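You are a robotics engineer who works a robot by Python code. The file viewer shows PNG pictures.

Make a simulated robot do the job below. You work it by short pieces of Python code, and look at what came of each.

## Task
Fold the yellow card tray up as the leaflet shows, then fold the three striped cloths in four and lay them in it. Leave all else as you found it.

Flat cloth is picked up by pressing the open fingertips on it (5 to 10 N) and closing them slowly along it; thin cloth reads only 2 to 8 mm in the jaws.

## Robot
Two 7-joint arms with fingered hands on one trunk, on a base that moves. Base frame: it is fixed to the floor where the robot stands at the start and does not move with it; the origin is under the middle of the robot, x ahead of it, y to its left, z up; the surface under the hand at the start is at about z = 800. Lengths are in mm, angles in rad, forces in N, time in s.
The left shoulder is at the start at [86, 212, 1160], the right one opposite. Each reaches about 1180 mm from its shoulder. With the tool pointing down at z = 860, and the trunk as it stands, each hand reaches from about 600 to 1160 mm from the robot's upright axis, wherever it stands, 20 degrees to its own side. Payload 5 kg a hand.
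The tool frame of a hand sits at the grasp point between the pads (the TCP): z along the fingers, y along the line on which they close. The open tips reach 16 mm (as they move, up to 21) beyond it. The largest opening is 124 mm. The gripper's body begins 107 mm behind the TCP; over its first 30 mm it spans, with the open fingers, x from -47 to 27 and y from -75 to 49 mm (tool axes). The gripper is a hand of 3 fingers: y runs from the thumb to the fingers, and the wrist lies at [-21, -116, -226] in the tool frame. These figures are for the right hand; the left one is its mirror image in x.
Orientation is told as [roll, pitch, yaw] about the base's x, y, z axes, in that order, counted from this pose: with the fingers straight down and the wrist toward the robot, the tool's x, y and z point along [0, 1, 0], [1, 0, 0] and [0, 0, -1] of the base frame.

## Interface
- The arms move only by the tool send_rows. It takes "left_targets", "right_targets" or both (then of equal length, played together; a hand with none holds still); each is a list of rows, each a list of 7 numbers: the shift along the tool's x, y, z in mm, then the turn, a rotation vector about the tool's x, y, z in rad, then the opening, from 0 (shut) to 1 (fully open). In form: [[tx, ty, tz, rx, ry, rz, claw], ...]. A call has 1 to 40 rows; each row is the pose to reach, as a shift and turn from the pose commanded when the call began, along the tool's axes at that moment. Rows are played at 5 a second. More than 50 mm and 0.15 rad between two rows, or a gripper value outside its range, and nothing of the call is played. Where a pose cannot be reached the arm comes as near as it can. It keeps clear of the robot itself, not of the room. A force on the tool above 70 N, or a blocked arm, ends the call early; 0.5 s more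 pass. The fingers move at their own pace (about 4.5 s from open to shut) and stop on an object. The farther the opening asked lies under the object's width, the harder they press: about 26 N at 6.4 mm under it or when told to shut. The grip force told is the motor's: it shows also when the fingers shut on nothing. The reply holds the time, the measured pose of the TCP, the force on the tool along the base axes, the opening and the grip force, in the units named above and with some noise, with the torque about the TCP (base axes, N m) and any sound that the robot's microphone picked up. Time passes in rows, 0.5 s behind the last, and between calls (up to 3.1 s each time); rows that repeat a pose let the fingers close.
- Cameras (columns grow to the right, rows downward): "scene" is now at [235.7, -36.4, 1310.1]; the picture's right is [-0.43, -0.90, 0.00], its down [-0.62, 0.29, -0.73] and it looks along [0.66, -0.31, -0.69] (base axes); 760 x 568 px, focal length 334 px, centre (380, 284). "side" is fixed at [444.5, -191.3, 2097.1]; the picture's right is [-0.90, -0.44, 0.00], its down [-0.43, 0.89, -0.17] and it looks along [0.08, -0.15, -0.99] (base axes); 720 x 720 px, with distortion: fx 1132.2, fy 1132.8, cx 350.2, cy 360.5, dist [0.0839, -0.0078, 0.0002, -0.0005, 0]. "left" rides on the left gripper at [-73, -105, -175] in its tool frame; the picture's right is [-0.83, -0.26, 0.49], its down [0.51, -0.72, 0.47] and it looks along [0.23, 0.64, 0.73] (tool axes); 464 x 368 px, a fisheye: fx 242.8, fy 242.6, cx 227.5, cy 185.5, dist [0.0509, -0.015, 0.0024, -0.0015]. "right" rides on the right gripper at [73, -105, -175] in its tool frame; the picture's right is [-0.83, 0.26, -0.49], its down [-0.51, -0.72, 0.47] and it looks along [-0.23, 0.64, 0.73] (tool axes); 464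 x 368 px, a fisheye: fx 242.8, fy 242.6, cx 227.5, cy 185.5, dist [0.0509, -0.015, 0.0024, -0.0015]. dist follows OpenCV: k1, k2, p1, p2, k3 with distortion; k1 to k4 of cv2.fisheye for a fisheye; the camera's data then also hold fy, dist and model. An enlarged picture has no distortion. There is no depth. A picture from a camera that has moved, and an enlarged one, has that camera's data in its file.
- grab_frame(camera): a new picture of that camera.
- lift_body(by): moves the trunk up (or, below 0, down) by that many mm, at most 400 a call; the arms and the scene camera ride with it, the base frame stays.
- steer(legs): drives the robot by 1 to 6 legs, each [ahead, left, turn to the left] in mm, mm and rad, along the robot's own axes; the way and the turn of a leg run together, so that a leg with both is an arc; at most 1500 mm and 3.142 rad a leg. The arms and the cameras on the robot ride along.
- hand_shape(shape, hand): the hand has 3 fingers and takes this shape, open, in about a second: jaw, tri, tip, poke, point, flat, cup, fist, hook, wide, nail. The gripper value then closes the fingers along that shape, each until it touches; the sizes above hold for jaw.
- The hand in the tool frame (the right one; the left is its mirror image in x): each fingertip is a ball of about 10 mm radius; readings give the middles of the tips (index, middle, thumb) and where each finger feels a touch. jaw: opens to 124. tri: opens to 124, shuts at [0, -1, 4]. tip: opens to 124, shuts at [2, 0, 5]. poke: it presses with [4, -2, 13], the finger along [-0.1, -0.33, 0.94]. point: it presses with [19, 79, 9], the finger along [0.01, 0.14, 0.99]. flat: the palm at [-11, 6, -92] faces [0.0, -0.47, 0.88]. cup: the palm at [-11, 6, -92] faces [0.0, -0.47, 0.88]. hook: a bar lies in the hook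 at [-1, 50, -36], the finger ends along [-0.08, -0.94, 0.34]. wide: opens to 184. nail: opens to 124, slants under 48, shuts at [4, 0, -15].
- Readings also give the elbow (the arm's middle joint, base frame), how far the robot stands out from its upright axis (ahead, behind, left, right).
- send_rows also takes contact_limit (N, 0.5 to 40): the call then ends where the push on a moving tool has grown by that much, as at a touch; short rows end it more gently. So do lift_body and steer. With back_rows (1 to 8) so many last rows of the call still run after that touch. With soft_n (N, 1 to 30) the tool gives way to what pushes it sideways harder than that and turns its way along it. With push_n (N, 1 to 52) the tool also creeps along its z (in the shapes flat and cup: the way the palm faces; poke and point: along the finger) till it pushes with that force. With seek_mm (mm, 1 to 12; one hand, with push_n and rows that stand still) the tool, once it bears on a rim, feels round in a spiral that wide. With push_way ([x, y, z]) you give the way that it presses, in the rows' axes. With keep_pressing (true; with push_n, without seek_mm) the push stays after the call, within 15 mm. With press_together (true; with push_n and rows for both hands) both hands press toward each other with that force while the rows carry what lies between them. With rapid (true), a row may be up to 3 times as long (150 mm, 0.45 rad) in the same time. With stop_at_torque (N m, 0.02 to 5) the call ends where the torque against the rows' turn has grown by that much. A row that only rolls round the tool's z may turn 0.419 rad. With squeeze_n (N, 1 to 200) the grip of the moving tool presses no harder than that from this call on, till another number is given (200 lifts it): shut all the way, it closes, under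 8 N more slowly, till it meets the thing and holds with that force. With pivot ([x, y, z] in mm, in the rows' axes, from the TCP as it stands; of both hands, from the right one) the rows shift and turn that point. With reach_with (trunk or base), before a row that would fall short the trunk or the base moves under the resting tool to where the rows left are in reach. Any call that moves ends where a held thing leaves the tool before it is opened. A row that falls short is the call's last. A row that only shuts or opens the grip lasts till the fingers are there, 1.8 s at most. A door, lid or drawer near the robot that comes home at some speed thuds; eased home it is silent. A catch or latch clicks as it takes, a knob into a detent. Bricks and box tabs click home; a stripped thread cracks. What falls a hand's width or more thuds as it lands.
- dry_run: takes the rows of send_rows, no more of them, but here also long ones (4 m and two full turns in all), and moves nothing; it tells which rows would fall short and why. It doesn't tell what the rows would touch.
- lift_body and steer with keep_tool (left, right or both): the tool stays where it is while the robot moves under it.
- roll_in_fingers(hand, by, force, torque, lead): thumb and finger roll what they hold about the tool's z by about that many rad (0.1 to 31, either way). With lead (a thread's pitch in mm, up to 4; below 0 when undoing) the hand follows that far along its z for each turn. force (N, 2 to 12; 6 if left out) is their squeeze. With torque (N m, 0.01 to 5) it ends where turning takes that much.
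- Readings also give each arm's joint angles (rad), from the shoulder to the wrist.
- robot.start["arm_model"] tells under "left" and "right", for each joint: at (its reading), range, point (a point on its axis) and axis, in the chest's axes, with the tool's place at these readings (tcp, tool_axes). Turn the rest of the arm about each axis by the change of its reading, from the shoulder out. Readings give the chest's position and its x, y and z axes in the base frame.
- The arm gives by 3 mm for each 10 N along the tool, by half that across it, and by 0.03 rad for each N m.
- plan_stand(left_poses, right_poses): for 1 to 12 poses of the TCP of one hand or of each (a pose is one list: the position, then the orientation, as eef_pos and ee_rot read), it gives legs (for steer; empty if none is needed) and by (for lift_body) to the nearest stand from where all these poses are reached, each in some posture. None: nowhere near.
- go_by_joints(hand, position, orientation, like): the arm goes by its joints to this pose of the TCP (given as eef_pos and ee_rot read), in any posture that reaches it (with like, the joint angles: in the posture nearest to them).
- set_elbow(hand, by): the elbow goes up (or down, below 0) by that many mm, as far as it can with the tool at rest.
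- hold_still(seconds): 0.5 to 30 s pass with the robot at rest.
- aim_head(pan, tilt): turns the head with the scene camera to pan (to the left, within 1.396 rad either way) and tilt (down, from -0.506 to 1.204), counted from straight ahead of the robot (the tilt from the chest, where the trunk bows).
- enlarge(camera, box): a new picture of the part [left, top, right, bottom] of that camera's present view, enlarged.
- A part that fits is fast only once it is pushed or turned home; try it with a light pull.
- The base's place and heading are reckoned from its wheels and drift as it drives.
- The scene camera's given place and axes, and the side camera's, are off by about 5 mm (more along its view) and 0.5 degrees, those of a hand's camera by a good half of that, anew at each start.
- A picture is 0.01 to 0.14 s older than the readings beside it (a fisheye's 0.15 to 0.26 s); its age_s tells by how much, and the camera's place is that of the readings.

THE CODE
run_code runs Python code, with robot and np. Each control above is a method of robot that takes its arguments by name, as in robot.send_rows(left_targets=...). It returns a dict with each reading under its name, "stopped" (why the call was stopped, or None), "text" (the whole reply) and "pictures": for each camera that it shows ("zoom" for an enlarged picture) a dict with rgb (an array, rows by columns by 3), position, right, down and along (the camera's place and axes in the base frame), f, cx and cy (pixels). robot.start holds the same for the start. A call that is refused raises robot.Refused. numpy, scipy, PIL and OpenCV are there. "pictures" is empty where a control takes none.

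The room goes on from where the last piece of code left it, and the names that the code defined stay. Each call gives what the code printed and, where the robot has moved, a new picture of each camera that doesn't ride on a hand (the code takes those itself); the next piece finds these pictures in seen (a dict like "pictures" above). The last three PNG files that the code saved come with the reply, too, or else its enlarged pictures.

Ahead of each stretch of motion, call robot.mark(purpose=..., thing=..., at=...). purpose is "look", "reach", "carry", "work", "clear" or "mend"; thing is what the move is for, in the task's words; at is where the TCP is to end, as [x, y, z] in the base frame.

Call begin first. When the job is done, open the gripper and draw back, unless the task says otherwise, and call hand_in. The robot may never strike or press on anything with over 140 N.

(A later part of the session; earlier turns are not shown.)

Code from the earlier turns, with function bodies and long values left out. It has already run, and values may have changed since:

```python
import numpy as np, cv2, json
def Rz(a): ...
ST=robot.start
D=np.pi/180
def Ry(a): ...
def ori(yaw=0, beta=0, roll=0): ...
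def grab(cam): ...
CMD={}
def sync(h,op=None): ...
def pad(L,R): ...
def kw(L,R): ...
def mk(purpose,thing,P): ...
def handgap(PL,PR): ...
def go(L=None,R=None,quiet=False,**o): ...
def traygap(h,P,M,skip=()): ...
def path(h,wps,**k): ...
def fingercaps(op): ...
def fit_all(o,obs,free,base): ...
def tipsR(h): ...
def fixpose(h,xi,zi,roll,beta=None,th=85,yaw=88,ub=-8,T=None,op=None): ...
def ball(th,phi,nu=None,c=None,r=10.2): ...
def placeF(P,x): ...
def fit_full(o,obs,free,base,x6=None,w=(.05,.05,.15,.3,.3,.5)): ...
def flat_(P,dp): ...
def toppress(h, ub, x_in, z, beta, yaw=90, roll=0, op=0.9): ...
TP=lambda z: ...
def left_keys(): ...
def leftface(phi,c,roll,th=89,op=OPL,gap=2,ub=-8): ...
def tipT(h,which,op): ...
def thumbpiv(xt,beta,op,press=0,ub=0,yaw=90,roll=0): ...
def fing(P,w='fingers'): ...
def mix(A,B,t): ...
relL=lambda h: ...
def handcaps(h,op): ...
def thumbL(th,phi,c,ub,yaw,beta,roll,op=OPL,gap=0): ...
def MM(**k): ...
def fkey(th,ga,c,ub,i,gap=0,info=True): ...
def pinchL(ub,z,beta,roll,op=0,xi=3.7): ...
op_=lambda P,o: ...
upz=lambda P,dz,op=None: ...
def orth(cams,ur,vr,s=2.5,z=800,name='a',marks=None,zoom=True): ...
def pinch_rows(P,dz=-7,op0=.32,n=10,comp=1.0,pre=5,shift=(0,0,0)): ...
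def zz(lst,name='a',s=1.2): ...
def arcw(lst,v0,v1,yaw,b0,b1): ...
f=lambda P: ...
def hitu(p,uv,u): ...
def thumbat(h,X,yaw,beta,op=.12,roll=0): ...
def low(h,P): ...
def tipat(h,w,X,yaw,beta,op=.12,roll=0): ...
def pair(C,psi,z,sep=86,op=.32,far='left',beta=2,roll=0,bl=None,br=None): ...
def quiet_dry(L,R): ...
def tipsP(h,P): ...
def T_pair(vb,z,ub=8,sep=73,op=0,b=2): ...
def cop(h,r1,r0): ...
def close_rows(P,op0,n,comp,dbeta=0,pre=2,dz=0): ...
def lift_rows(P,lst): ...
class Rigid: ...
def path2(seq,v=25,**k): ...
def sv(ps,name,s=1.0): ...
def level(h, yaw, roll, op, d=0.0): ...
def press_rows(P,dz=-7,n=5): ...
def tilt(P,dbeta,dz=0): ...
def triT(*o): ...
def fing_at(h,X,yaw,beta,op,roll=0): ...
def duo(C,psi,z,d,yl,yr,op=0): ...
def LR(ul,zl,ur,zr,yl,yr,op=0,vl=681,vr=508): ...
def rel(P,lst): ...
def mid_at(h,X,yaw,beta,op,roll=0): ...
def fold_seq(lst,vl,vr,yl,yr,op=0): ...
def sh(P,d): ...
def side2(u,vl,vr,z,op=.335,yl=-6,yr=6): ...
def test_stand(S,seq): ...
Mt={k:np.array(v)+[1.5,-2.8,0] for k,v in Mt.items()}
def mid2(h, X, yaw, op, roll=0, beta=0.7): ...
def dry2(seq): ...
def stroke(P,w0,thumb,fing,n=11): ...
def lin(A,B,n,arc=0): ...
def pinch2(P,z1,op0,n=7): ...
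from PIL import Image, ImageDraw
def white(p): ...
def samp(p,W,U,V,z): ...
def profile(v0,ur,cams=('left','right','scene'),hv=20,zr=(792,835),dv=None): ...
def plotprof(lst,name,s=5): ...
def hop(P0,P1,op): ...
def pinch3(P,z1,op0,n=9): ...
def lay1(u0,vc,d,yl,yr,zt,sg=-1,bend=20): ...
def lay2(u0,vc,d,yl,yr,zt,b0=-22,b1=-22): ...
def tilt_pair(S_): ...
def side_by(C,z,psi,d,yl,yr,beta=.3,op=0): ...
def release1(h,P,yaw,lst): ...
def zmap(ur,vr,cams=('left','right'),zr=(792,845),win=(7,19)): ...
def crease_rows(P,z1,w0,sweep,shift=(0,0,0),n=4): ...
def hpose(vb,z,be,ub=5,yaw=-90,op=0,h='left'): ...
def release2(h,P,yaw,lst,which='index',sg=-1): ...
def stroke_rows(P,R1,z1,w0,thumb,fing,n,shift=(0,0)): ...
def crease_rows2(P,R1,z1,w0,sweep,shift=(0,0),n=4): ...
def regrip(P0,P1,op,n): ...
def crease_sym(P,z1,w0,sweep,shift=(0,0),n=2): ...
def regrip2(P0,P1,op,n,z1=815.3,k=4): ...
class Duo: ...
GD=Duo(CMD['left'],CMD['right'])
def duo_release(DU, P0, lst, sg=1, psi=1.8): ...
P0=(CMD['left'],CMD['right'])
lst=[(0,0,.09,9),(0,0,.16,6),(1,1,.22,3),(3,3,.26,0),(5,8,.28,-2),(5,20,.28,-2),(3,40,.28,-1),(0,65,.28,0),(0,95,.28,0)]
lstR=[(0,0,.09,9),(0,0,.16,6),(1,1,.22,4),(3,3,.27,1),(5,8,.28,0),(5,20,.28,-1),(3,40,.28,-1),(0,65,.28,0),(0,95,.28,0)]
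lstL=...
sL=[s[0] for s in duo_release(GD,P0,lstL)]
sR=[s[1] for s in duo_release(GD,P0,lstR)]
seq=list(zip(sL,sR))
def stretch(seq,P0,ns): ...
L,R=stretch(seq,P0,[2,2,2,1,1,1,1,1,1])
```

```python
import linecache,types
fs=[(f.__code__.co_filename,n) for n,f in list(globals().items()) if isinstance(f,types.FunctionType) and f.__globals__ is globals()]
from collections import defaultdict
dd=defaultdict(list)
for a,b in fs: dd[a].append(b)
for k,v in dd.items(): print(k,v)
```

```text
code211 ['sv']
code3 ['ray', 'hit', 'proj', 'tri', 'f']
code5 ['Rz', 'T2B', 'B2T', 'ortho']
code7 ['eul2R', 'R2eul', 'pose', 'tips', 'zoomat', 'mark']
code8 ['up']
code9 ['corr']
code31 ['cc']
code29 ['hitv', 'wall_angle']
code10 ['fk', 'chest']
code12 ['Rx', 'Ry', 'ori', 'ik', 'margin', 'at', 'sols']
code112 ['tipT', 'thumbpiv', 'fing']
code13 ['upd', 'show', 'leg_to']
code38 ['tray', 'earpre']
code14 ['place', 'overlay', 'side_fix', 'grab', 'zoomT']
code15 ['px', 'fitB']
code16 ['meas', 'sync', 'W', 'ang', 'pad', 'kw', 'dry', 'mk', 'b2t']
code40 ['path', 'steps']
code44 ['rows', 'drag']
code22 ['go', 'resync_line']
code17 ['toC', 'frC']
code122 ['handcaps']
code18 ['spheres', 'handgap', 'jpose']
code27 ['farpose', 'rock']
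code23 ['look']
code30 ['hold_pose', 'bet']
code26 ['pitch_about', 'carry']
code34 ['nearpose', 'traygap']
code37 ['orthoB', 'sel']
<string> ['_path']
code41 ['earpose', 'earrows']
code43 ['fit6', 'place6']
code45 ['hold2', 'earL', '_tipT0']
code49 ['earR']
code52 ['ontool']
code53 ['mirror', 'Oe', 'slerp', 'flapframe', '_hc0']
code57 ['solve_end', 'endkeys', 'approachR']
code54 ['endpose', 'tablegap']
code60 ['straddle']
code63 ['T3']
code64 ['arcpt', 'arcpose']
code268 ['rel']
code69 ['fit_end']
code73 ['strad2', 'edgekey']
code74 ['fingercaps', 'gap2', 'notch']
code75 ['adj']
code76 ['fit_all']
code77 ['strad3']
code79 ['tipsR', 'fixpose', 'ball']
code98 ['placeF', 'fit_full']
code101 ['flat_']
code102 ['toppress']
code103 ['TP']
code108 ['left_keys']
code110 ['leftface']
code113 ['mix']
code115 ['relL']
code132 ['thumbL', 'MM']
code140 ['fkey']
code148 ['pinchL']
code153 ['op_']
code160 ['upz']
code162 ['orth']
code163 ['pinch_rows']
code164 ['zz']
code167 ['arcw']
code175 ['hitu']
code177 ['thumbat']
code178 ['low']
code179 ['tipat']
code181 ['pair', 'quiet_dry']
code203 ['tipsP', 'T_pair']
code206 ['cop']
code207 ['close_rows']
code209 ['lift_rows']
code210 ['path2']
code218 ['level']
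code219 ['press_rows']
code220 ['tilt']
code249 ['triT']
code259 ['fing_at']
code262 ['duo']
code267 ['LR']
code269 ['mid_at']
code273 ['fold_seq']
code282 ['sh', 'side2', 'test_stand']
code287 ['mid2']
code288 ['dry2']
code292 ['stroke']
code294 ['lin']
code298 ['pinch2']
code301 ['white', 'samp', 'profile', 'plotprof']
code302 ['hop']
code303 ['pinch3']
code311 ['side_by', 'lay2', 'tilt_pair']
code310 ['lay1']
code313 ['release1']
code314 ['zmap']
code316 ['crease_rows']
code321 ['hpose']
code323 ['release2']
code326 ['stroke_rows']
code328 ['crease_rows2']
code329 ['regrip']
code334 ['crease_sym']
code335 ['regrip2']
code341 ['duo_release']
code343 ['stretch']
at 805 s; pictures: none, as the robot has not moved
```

```python
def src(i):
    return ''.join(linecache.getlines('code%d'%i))
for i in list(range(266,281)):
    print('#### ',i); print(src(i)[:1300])
```

```text
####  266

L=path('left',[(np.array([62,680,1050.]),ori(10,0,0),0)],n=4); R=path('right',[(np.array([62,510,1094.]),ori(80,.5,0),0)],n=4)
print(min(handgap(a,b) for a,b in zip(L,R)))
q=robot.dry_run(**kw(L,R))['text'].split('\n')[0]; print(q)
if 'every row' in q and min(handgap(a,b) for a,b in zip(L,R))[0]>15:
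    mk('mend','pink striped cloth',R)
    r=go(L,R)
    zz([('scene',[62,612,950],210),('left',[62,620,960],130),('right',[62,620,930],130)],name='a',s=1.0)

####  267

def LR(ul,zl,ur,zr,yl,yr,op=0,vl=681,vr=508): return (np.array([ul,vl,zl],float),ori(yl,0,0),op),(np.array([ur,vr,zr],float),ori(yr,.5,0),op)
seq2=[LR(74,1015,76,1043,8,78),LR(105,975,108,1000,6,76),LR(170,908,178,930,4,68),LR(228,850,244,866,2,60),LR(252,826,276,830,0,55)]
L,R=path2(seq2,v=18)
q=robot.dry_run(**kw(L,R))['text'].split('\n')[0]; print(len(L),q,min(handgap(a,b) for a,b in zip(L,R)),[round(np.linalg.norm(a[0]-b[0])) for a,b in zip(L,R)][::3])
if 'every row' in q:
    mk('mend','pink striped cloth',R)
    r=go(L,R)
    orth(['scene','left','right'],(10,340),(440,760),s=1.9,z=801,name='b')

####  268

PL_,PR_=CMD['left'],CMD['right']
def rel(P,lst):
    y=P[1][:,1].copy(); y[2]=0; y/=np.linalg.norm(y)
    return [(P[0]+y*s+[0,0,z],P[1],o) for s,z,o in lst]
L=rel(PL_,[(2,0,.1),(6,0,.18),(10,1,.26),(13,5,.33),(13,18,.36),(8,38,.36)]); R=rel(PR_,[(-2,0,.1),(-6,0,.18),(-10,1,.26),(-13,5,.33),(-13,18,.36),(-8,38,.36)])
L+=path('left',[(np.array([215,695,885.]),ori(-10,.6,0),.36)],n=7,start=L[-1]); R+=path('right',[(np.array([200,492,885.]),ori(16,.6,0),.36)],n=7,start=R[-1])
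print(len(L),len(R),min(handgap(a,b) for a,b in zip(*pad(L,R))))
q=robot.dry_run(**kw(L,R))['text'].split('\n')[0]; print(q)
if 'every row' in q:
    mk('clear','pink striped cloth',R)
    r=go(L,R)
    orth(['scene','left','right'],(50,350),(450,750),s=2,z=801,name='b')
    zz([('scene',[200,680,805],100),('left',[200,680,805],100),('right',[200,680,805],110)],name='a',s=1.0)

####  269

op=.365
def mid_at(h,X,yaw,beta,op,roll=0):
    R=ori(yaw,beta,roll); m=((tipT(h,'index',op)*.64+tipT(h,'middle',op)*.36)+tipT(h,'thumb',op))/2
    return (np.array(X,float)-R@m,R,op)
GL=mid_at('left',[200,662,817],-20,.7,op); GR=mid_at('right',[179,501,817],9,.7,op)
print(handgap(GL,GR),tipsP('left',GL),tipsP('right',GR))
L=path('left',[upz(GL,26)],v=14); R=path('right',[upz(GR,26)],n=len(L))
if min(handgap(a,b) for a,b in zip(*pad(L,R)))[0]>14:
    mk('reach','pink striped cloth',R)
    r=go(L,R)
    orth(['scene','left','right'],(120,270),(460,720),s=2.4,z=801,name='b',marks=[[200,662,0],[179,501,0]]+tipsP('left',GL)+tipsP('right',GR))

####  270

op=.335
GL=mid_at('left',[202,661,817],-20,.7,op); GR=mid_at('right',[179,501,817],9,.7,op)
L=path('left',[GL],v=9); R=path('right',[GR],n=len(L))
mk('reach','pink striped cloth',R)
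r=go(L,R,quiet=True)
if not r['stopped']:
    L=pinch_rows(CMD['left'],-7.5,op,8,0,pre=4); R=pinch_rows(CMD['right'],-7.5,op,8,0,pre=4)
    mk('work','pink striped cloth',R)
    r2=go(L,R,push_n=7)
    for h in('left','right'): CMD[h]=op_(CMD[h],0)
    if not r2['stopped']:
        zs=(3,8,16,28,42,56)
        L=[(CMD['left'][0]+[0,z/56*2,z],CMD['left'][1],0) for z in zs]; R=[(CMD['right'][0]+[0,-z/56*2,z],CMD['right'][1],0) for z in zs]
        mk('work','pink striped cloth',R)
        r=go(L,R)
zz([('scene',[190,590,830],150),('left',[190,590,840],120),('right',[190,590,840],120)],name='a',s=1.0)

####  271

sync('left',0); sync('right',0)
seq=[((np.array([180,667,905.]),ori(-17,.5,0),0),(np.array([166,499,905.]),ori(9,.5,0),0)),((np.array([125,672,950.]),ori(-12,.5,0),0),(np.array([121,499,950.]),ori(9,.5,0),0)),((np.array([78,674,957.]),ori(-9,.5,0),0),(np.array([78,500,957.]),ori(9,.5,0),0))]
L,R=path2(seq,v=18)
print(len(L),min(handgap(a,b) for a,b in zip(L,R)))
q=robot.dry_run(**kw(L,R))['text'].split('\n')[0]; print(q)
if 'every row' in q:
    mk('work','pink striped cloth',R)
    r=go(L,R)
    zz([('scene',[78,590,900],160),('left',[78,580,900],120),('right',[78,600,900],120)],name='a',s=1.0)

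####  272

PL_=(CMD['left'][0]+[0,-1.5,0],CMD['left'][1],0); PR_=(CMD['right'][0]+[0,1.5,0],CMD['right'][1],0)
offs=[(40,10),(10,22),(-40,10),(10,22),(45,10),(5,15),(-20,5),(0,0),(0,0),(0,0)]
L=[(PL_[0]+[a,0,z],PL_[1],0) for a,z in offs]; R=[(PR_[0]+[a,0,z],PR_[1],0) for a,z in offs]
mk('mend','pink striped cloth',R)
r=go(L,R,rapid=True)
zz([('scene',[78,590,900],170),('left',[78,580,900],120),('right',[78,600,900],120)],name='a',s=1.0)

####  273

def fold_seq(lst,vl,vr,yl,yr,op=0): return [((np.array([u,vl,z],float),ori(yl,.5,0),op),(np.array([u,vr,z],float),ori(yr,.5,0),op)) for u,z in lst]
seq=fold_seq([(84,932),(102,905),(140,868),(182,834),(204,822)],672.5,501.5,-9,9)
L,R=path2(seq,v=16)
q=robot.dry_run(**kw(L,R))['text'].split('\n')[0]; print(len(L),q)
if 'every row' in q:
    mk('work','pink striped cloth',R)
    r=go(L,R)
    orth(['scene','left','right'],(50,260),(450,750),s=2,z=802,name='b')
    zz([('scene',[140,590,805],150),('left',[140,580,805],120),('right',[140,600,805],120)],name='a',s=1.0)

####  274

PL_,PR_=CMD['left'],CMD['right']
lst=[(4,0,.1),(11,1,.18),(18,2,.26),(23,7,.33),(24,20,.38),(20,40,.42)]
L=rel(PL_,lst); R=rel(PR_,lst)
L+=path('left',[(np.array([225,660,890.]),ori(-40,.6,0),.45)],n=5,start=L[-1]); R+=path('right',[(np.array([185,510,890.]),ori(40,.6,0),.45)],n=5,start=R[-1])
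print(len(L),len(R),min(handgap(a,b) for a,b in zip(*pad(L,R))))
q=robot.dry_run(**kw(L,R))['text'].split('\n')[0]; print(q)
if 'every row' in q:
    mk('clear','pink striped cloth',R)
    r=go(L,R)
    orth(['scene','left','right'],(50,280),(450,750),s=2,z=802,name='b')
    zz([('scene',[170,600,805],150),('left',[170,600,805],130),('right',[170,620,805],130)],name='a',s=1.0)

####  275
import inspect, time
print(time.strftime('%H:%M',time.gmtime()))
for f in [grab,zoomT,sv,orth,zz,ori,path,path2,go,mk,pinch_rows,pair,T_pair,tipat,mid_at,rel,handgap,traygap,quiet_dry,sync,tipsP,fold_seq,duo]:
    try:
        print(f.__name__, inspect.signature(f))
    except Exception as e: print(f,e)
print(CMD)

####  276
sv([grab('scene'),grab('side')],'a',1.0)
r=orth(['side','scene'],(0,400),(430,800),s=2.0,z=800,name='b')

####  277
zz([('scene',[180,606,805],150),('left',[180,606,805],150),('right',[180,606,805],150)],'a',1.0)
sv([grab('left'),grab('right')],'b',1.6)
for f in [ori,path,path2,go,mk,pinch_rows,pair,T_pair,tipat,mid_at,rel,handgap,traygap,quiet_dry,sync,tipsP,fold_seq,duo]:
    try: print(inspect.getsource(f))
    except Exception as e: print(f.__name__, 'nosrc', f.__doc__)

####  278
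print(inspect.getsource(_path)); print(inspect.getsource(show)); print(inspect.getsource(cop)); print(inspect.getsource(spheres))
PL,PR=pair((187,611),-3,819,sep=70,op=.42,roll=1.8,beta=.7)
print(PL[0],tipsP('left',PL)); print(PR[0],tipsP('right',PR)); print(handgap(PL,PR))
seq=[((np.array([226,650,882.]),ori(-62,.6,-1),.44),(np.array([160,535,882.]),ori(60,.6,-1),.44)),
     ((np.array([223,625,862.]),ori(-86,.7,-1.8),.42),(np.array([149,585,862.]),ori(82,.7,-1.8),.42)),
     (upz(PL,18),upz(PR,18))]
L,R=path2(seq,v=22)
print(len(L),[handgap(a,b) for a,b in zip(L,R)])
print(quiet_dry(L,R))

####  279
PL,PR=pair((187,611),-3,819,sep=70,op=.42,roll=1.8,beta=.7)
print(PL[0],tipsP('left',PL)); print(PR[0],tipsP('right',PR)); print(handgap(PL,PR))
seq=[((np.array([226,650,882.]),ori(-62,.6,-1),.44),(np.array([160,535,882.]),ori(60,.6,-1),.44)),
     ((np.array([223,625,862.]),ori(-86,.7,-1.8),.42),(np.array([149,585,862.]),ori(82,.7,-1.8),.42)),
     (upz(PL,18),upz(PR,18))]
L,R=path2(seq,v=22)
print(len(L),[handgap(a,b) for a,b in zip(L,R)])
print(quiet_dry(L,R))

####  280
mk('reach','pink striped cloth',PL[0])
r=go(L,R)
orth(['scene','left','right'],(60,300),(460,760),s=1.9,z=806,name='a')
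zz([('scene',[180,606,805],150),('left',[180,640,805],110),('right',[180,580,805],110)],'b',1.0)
at 805 s; pictures: none, as the robot has not moved
```

```python
PL=mid_at('left',[143,697,868],-90,.6,.22); PR=mid_at('right',[122,542,868],90,.6,.22)
seq=[((np.array([168,380,935.]),ori(-88,.4,-1),.26),(np.array([92,300,935.]),ori(92,.4,-1),.26)),
     ((np.array([160,610,915.]),ori(-90,.6,0),.23),(np.array([106,465,915.]),ori(90,.6,0),.23)),
     (PL,PR)]
L,R=path2(seq,v=36); g=[handgap(a,b)[0] for a,b in zip(L,R)]; t=quiet_dry(L,R); print(len(L),np.round(g),t)
print([min(traygap('left',a,Mt)[0],traygap('right',b,Mt)[0]) for a,b in zip(L,R)])
dn=(upz(PL,-58),upz(PR,-58))
def flip_pose(C,z,d,tau,op=0,psi=0):   # hands face each other across v; tau>0: fingertips point toward the robot
    n=np.array([-np.sin(psi*D),np.cos(psi*D),0]); C=np.array([C[0],C[1],z],float); Q=Rz(psi*D)@Ry(tau*D)
    return (C+n*d/2,Q@ori(-90,.6,0),op),(C-n*d/2,Q@ori(90,.6,0),op)
print(flip_pose((0,0),0,100,30)[0][1][:,2])
test=[(PL,PR),dn,flip_pose((190,610),930,155,15),flip_pose((250,480),1065,155,30),flip_pose((262,410),1055,155,30),flip_pose((380,410),920,155,35),flip_pose((500,410),835,155,35)]
print(dry2(test))
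```

```text
16 [16. 18. 19. 17. 16. 17. 18. 20. 20. 14.  9.  7.  8. 11. 15. 15.] every row is in reach
[47.5, 48.6, 49.8, 50.5, 46.7, 46.9, 44.9, 43.1, 39.0, 44.3, 57.9, 74.2, 85.9, 99.7, 109.8, 114.1]
[-0.5  -0.01 -0.87]
left hand would fall short: row 6, 7 (row 6: the arm is stretched; short by 15.0 mm and 0.0 rad; no clear posture reaches the last pose from here; it does with the base 200.0 mm ahead and 0.0 to the left and the trunk moved by -150.0; with reach_with the robot looks for a place from which the rows are in reach)
right hand would fall short: row 6, 7 (row 6: the arm is stretched; short by 14.0 mm and 0.0 rad; no clear posture reaches the last pose from here; it does with the base 200.0 mm ahead an
at 805 s; pictures: scene, side
```

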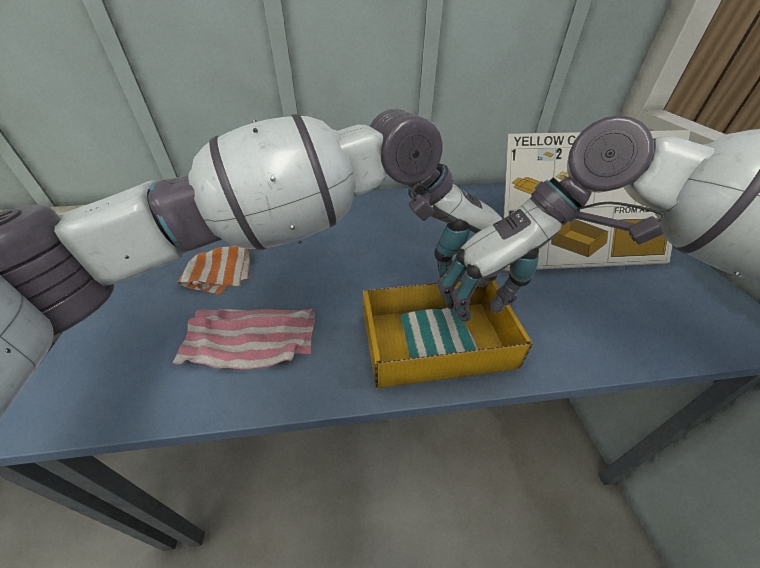

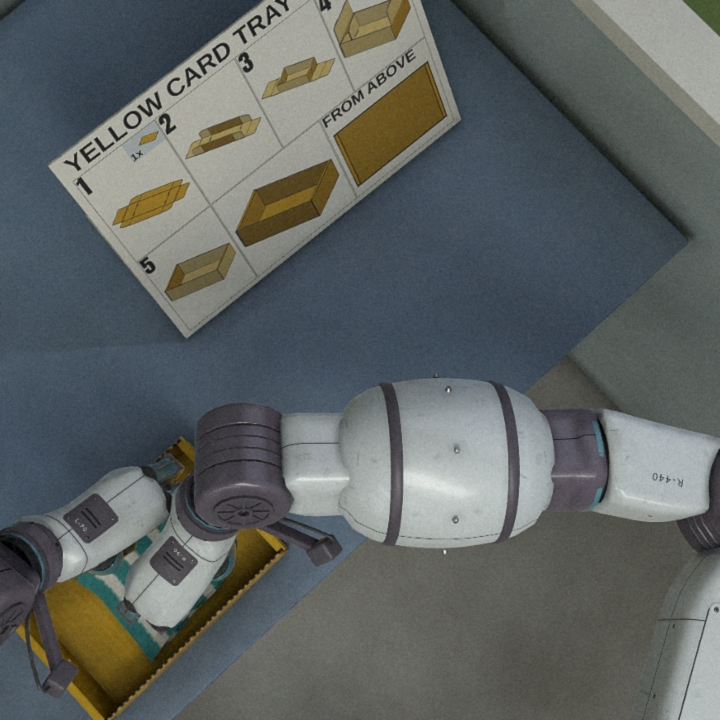

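```python
def q1(seq):
    t=robot.dry_run(**kw([s[0] for s in seq],[s[1] for s in seq]))['text']
    return ' | '.join(l[:130] for l in t.split('\n') if 'short' in l or 'every' in l)
for tau in (10,15,20,25):
    print(tau,q1([(PL,PR),dn,flip_pose((190,610),930,155,10),flip_pose((235,480),1065,155,tau),flip_pose((245,410),1055,155,tau),flip_pose((360,410),920,155,tau),flip_pose((485,410),835,155,tau)]))
for tau in (25,35):
    print('near',tau,q1([(PL,PR),dn,flip_pose((140,610),930,155,10),flip_pose((80,560),1065,155,tau),flip_pose((52,545),1055,155,tau),flip_pose((170,545),920,155,tau),flip_pose((290,545),835,155,tau)]))
```

```text
10 left hand would fall short: row 7 (row 7: the arm is stretched; short by 40.0 mm and 0.0 rad; the last pose is in reach with the t | right hand would fall short: row 7 (row 7: the arm is stretched; short by 38.0 mm and 0.0 rad; the last pose is in reach with the 
15 left hand would fall short: row 7 (row 7: the arm is stretched; short by 61.0 mm and 0.0 rad; the last pose is in reach with the t | right hand would fall short: row 7 (row 7: the arm is stretched; short by 61.0 mm and 0.0 rad; the last pose is in reach with the 
20 left hand would fall short: row 7 (row 7: the arm is stretched; short by 83.0 mm and 0.0 rad; no clear posture reaches the last po | right hand would fall short: row 7 (row 7: the arm is stretched; short by 82.0 mm and 0.0 rad; no clear posture reaches the last p
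25 left hand would fall short: row 7 (row 7: the arm is stretched; short by 103.0 mm and 0.0 rad; no clear posture reaches the last p | right hand would fall short: row 7 (row 7: the arm is stretched; short by 102.0 mm and 0.0 rad; no clear posture reaches the last 
near 25 every row is in reach
near 35 every row is in reach
at 805 s; pictures: scene, side
```

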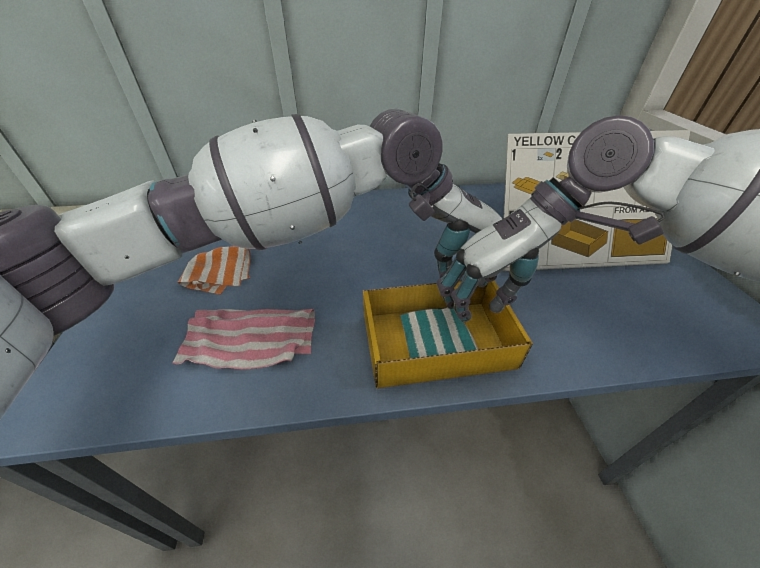

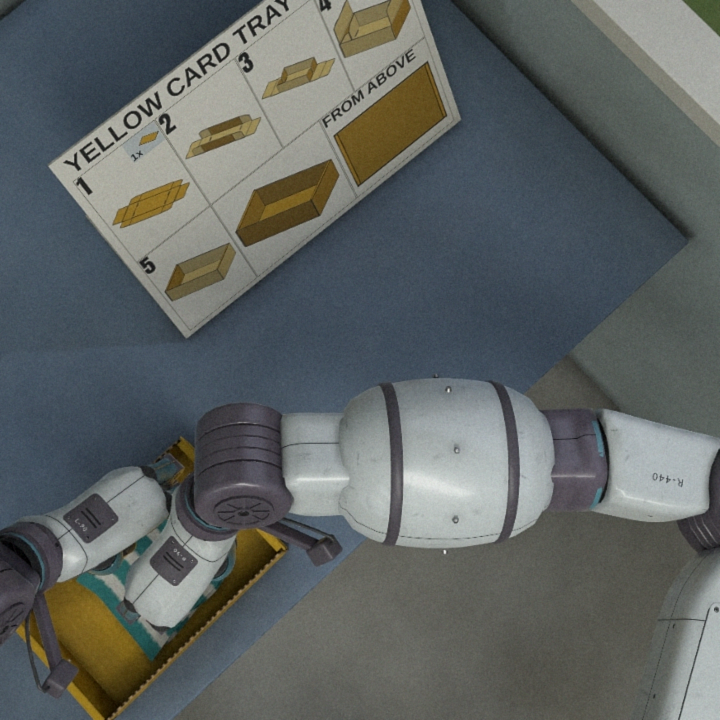

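```python
seq=[((np.array([168,385,935.]),ori(-88,.4,-1),.26),(np.array([92,295,935.]),ori(92,.4,-1),.26)),
     ((np.array([160,622,912.]),ori(-90,.6,0),.23),(np.array([104,455,912.]),ori(90,.6,0),.23)),
     (PL,PR)]
L,R=path2(seq,v=36); g=[handgap(a,b)[0] for a,b in zip(L,R)]; t=quiet_dry(L,R); print(len(L),np.round(g),t)
if min(g)>11 and t.startswith('every'):
    mk('mend','pink striped cloth',L)
    r=go(L,R)
    orth(['scene','left','right'],(70,290),(460,760),s=2.0,z=801,name='b')
    zz([('left',[145,695,805],70),('right',[145,695,805],70)],'a',1.4)
    zz([('left',[130,530,805],70),('right',[130,530,805],70)],'c',1.4)
```

```text
16 [16. 18. 19. 17. 16. 17. 18. 21. 20. 16. 12. 11. 13. 14. 16. 15.] every row is in reach
at 805 s; pictures: scene, side
```

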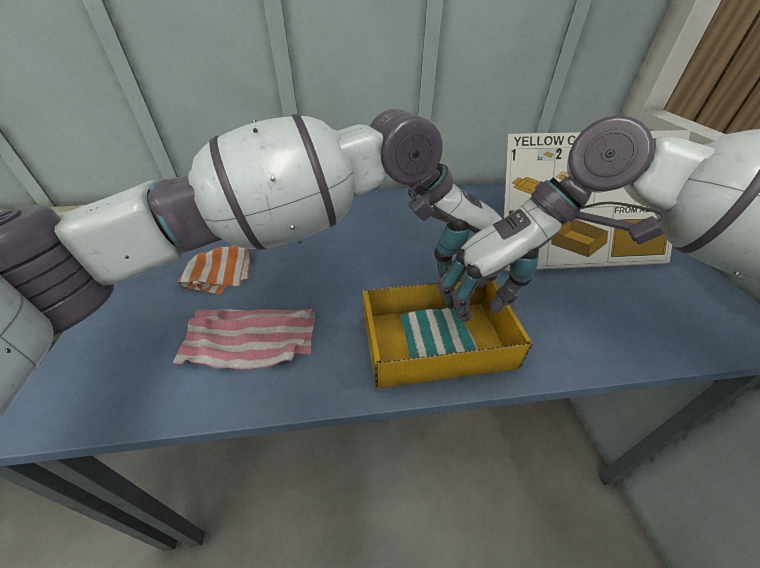

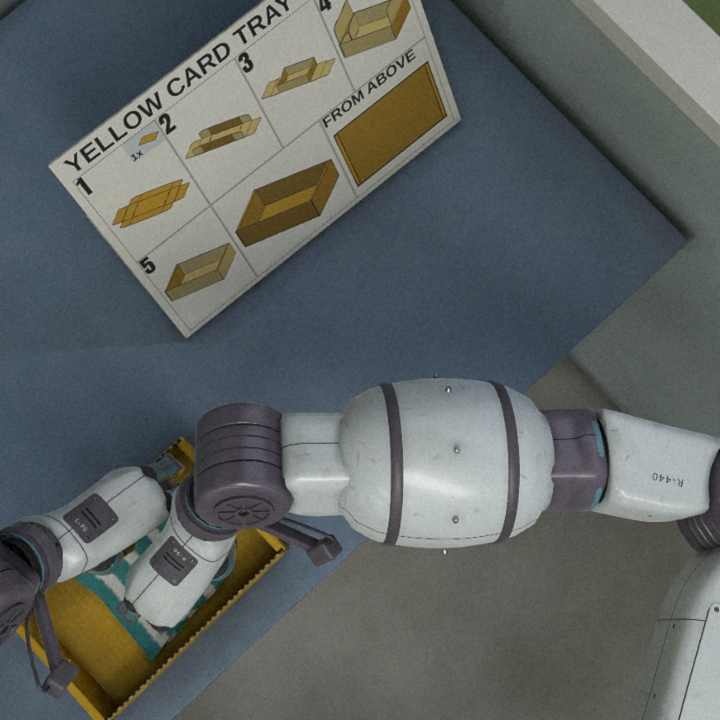

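```python
seq=[((np.array([168,385,935.]),ori(-88,.4,-1),.26),(np.array([92,295,935.]),ori(92,.4,-1),.26)),
     ((np.array([160,626,912.]),ori(-90,.6,0),.23),(np.array([102,450,912.]),ori(90,.6,0),.23)),
     (PL,PR)]
L,R=path2(seq,v=36); g=[handgap(a,b)[0] for a,b in zip(L,R)]; t=quiet_dry(L,R); print(len(L),np.round(g),t)
if min(g)>10 and t.startswith('every'):
    mk('mend','pink striped cloth',L)
    r=go(L,R)
    orth(['scene','left','right'],(70,290),(460,760),s=2.0,z=801,name='b')
    zz([('left',[145,695,805],70),('right',[145,695,805],70)],'a',1.4)
    zz([('left',[130,530,805],70),('right',[130,530,805],70)],'c',1.4)
```

```text
16 [16. 18. 19. 17. 16. 17. 19. 22. 22. 18. 14. 13. 15. 15. 16. 15.] every row is in reach
t 808.4 stopped None
  left T [143.16 696.73 873.9 ] rpy [ -0.11  -0.29 -90.26] F [-0.13  0.05  0.  ] w 28.1 g 0.0 elb [-203. 1059. 1087.]
  right T [121.45 542.39 872.1 ] rpy [ 0.   -0.4  90.17] F [-0.72 -0.09 -1.  ] w 27.5 g 0.2 elb [  18.    1. 1061.]
   > left joints allow a turn about the tool's z of: [2.443, -3.316]
   > right joints allow a turn about the tool's z of: [2.793, -2.967]
at 808 s; pictures: scene, side, b.png, a.png, c.png
```

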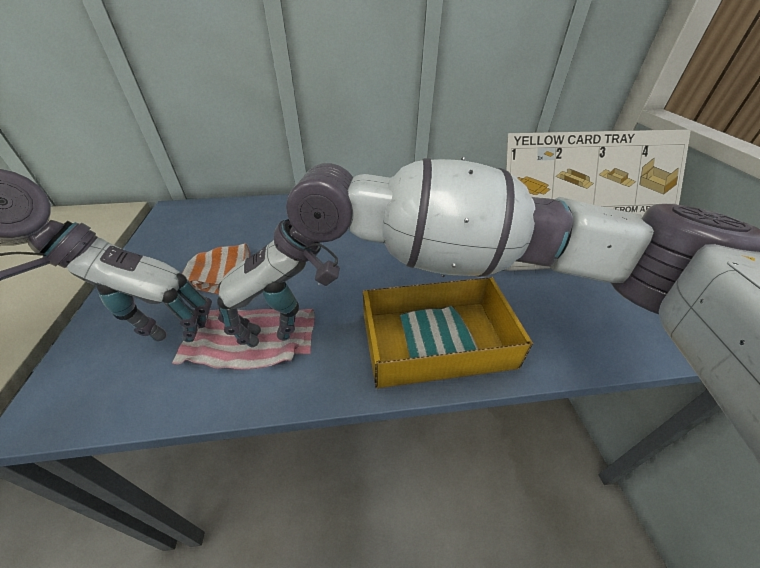

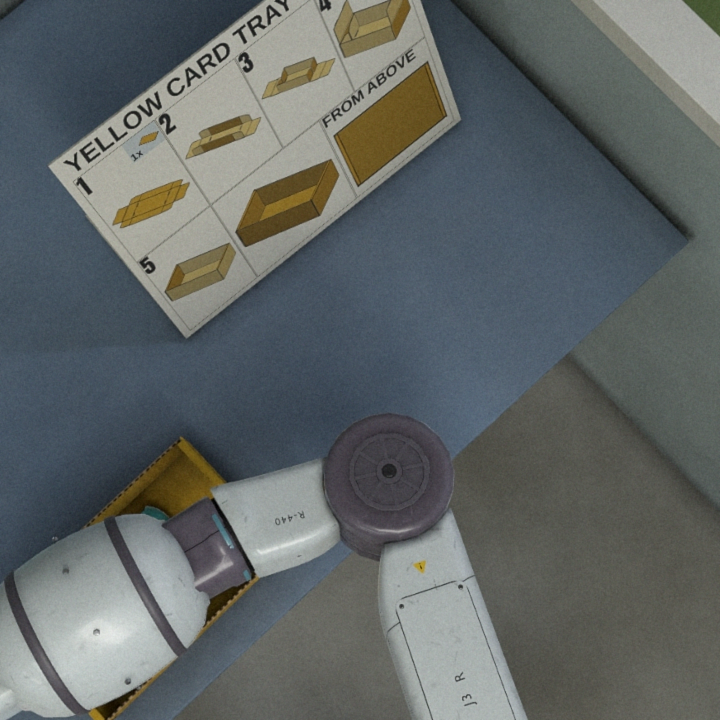

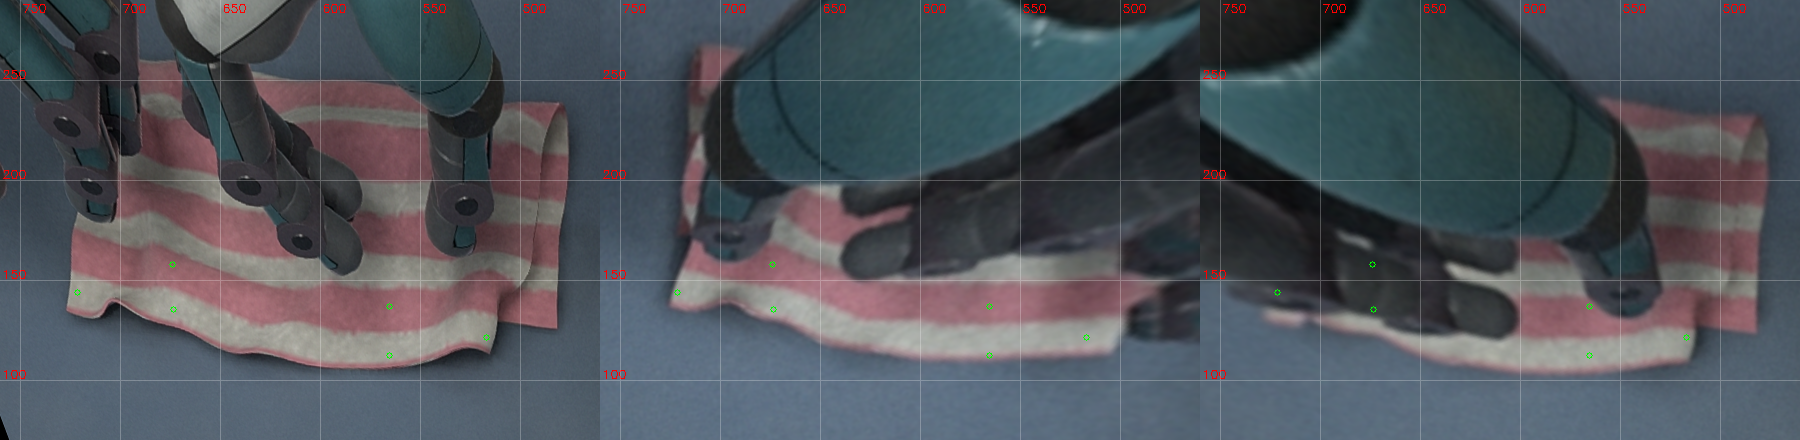

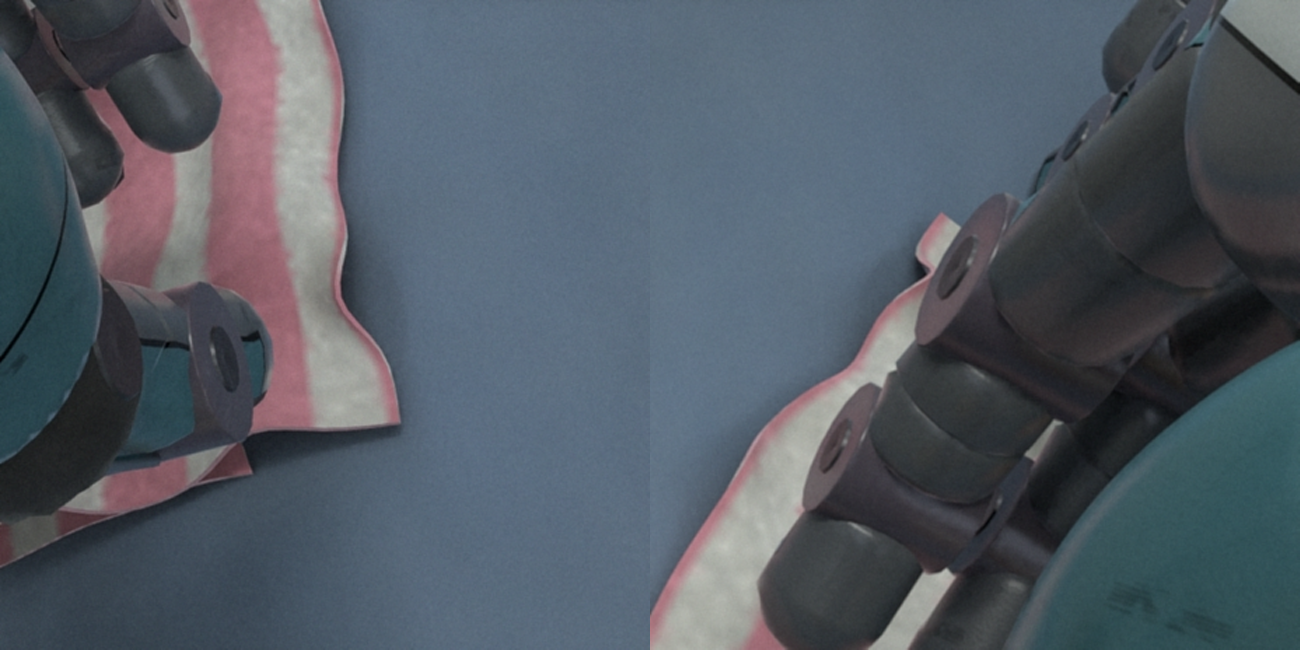

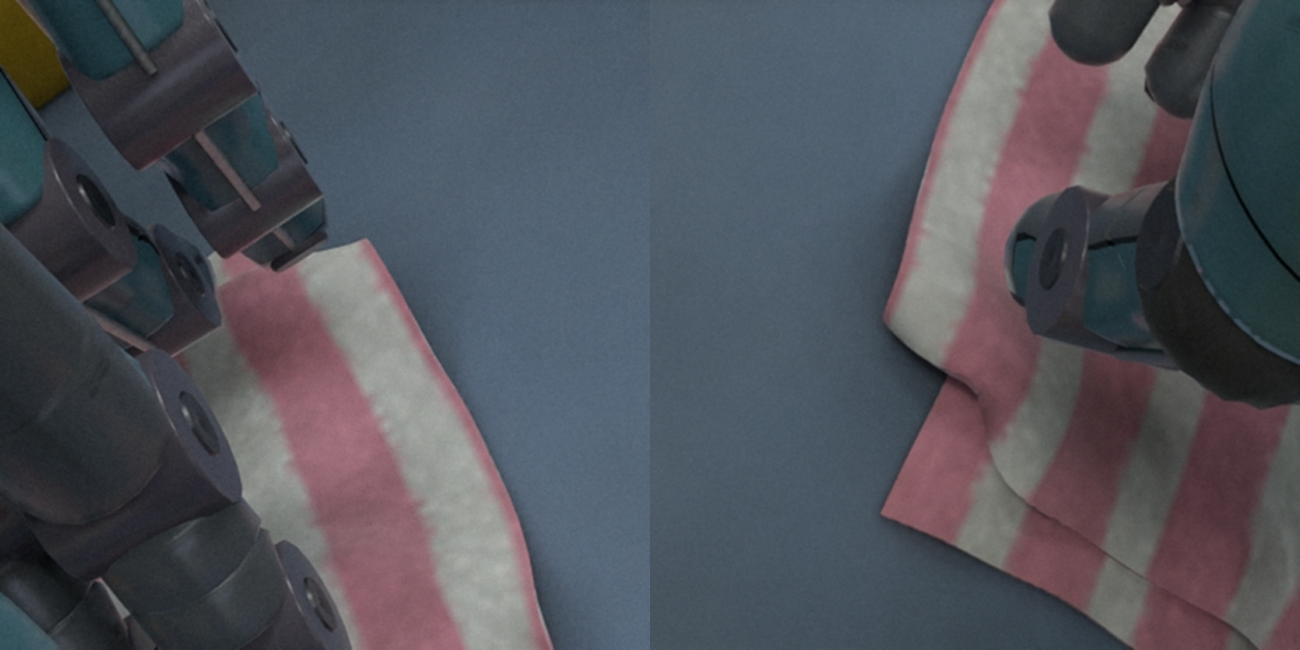

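```python
GL=mid_at('left',[144,697,822],-90,.45,.17); GR=mid_at('right',[121,546,822],90,.55,.215)
print(tipsP('left',GL),tipsP('right',GR),handgap(GL,GR))
L=lin(CMD['left'],GL,3); R=lin(CMD['right'],GR,3)
mk('reach','pink striped cloth',L); r=go(L,R,quiet=True)
if not r['stopped']:
    L=pinch3(GL,815,.17,7); R=pinch3(GR,815,.215,7)
    mk('mend','pink striped cloth',L)
    r=go(L,R,push_n=7); CMD['left']=op_(CMD['left'],0); CMD['right']=op_(CMD['right'],0); print(r['left_fingertips'],r['right_fingertips'])
    zz([('scene',[170,610,810],150),('left',[145,695,810],70),('right',[125,540,810],70)],'a',1.1)
```

```text
[array([135.3, 676.2, 821.6]), array([159.5, 676. , 821.6]), array([144. , 717.9, 822.4])] [array([112.3, 569.6, 821.6]), array([136.5, 569.8, 821.6]), array([121. , 522.3, 822.4])] (np.float64(13.9), 'middle0', 'middle0')
t 813.4 stopped stopped in row 12 (left hand): the held thing left the tool; the commanded pose is now the measured one
  left T [144.32 695.04 815.2 ] rpy [ -0.11  -0.74 -90.14] F [-0.3  -1.33  2.9 ] w 0.0 g 4.7 elb [-204. 1054. 1064.]
  right T [120.01 548.3  813.1 ] rpy [ 0.23 -0.92 90.05] F [0.08 1.34 1.6 ] w 2.6 g 26.3 elb [  10.    7. 1024.]
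   > left_mean force: [-0.67, -1.46, 6.84]
   > right_mean force: [0.45, 1.73, 7.07]
   > left joints allow a turn about the tool's z of: [2.443, -3.316]
   > right joints allow a turn about the tool's z of: [2.967, -2.967]
   > stopped in row 12 (left hand): the held thing left the tool; the commanded pose is now the measured one
[[-8.9, 13.6, 6.4], [16.1, 6.0, 5.2], [0.5, -5.7, 3.3]] [[10.2, 9.4, 3.2], [-15.5, 8.1, 3.0], [-0.6, -0.2, -0.4]]
at 814 s; pictures: scene, side, a.png
```

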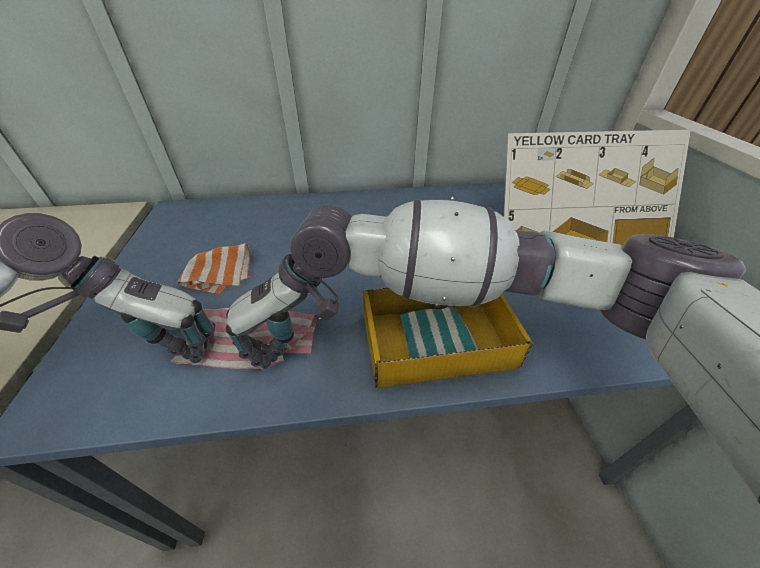

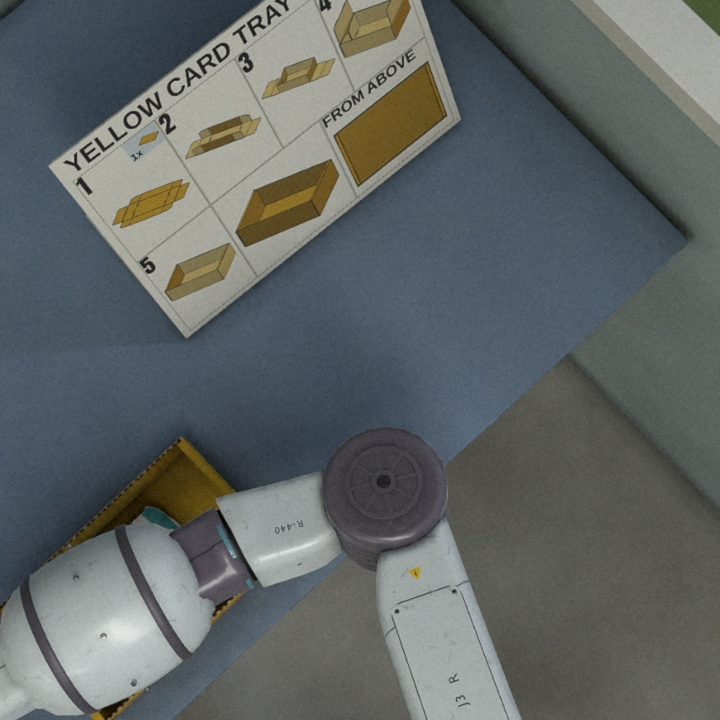

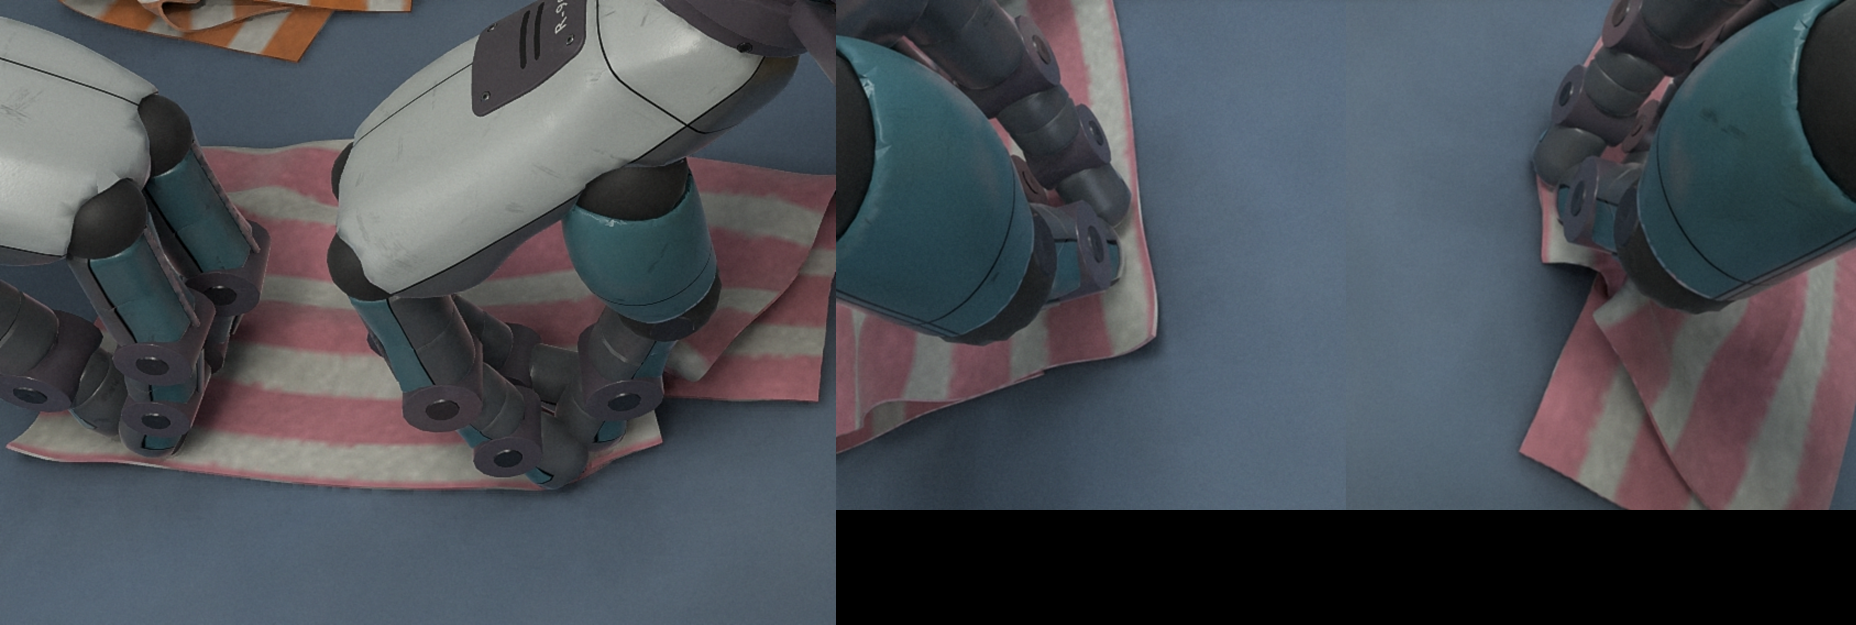

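```python
sync('left',0); sync('right',0)
PL=mid_at('left',[165,705,858],-12,.55,.3); PR=mid_at('right',[140,535,858],-3,.6,.3)
seq=[((np.array([144,700,850.]),ori(-82,.5,0),.05),(np.array([120,544,850.]),ori(82,.5,0),.05)),
     ((np.array([152,708,868.]),ori(-45,.5,0),.2),(np.array([128,534,868.]),ori(40,.5,0),.2)),(PL,PR)]
L0=[upz(CMD['left'],8)]; R0_=[upz(CMD['right'],8)]
R=path('right',[s[1] for s in seq],v=22,start=R0_[-1]); L=path('left',[s[0] for s in seq],n=len(R),start=L0[-1])
L=L0+L; R=R0_+R; L,R=pad(L,R)
g=[handgap(a,b)[0] for a,b in zip(L,R)]; t=quiet_dry(L,R); print(len(L),np.round(g),t)
if min(g)>10 and t.startswith('every'):
    mk('mend','pink striped cloth',L)
    r=go(L,R)
    orth(['scene','left','right'],(70,290),(460,760),s=2.0,z=801,name='b')
    zz([('scene',[170,610,810],150),('left',[160,610,805],130),('right',[160,620,805],130)],'a',1.1)
```

```text
18 [ 20.  22.  28.  34.  41.  49.  55.  60.  66.  72.  78.  85.  92.  74.  46.  18.  -2. -13.] every row is in reach
at 814 s; pictures: scene, side
```

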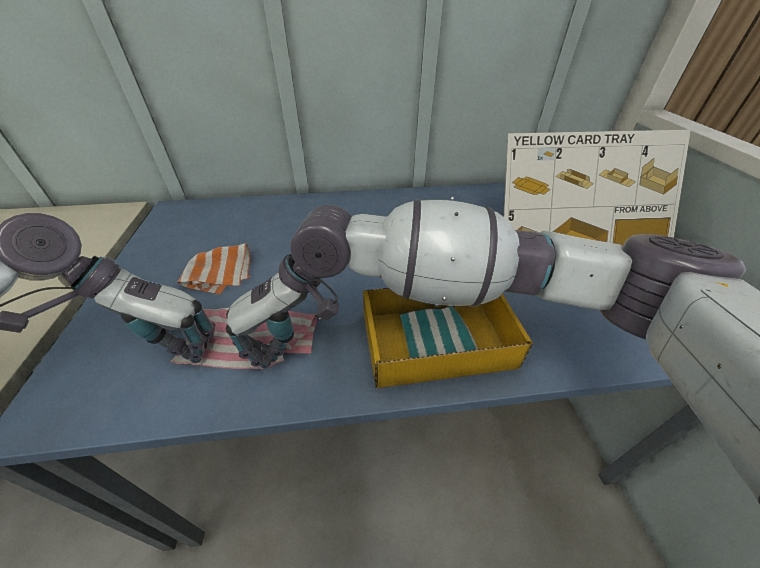

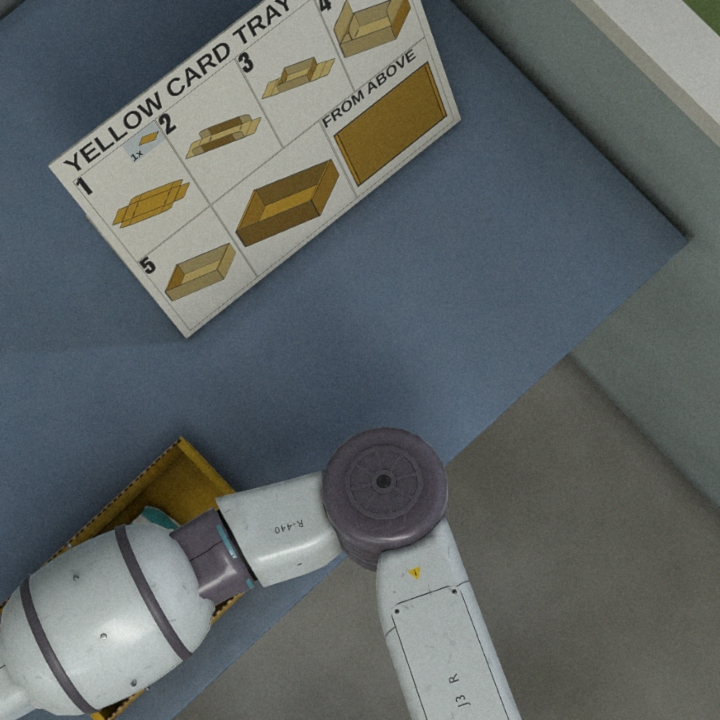

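```python
PL=mid_at('left',[165,707,858],-21,.55,.3); PR=mid_at('right',[140,535,858],8,.6,.3)
seq=[((np.array([144,700,850.]),ori(-82,.5,0),.05),(np.array([120,544,850.]),ori(82,.5,0),.05)),
     ((np.array([152,708,868.]),ori(-50,.5,0),.2),(np.array([128,534,868.]),ori(45,.5,0),.2)),(PL,PR)]
R=path('right',[s[1] for s in seq],v=22,start=R0_[-1]); L=path('left',[s[0] for s in seq],n=len(R),start=L0[-1])
L=L0+L; R=R0_+R; L,R=pad(L,R)
g=[handgap(a,b)[0] for a,b in zip(L,R)]; t=quiet_dry(L,R); print(len(L),np.round(g),t)
if min(g)>10 and t.startswith('every'):
    mk('mend','pink striped cloth',L)
    r=go(L,R)
    orth(['scene','left','right'],(70,290),(460,760),s=2.0,z=801,name='b')
    zz([('scene',[170,610,810],150),('left',[160,610,805],130),('right',[160,620,805],130)],'a',1.1)
```

```text
16 [20. 22. 28. 35. 42. 50. 56. 62. 67. 73. 79. 86. 93. 68. 46. 35.] every row is in reach
t 817.5 stopped None
  left T [165.48 707.35 861.2 ] rpy [  0.17  -0.4  -21.16] F [-0.32 -0.03  0.  ] w 35.1 g 0.1 elb [-253. 1080. 1097.]
  right T [141.11 534.8  861.6 ] rpy [ 0.11 -0.29  7.95] F [-0.64 -0.27 -0.8 ] w 36.8 g 0.1 elb [  30.   59. 1021.]
   > left joints allow a turn about the tool's z of: [3.491, -2.269]
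   > right joints allow a turn about the tool's z of: [1.571, -4.363]
at 818 s; pictures: scene, side, b.png, a.png
```

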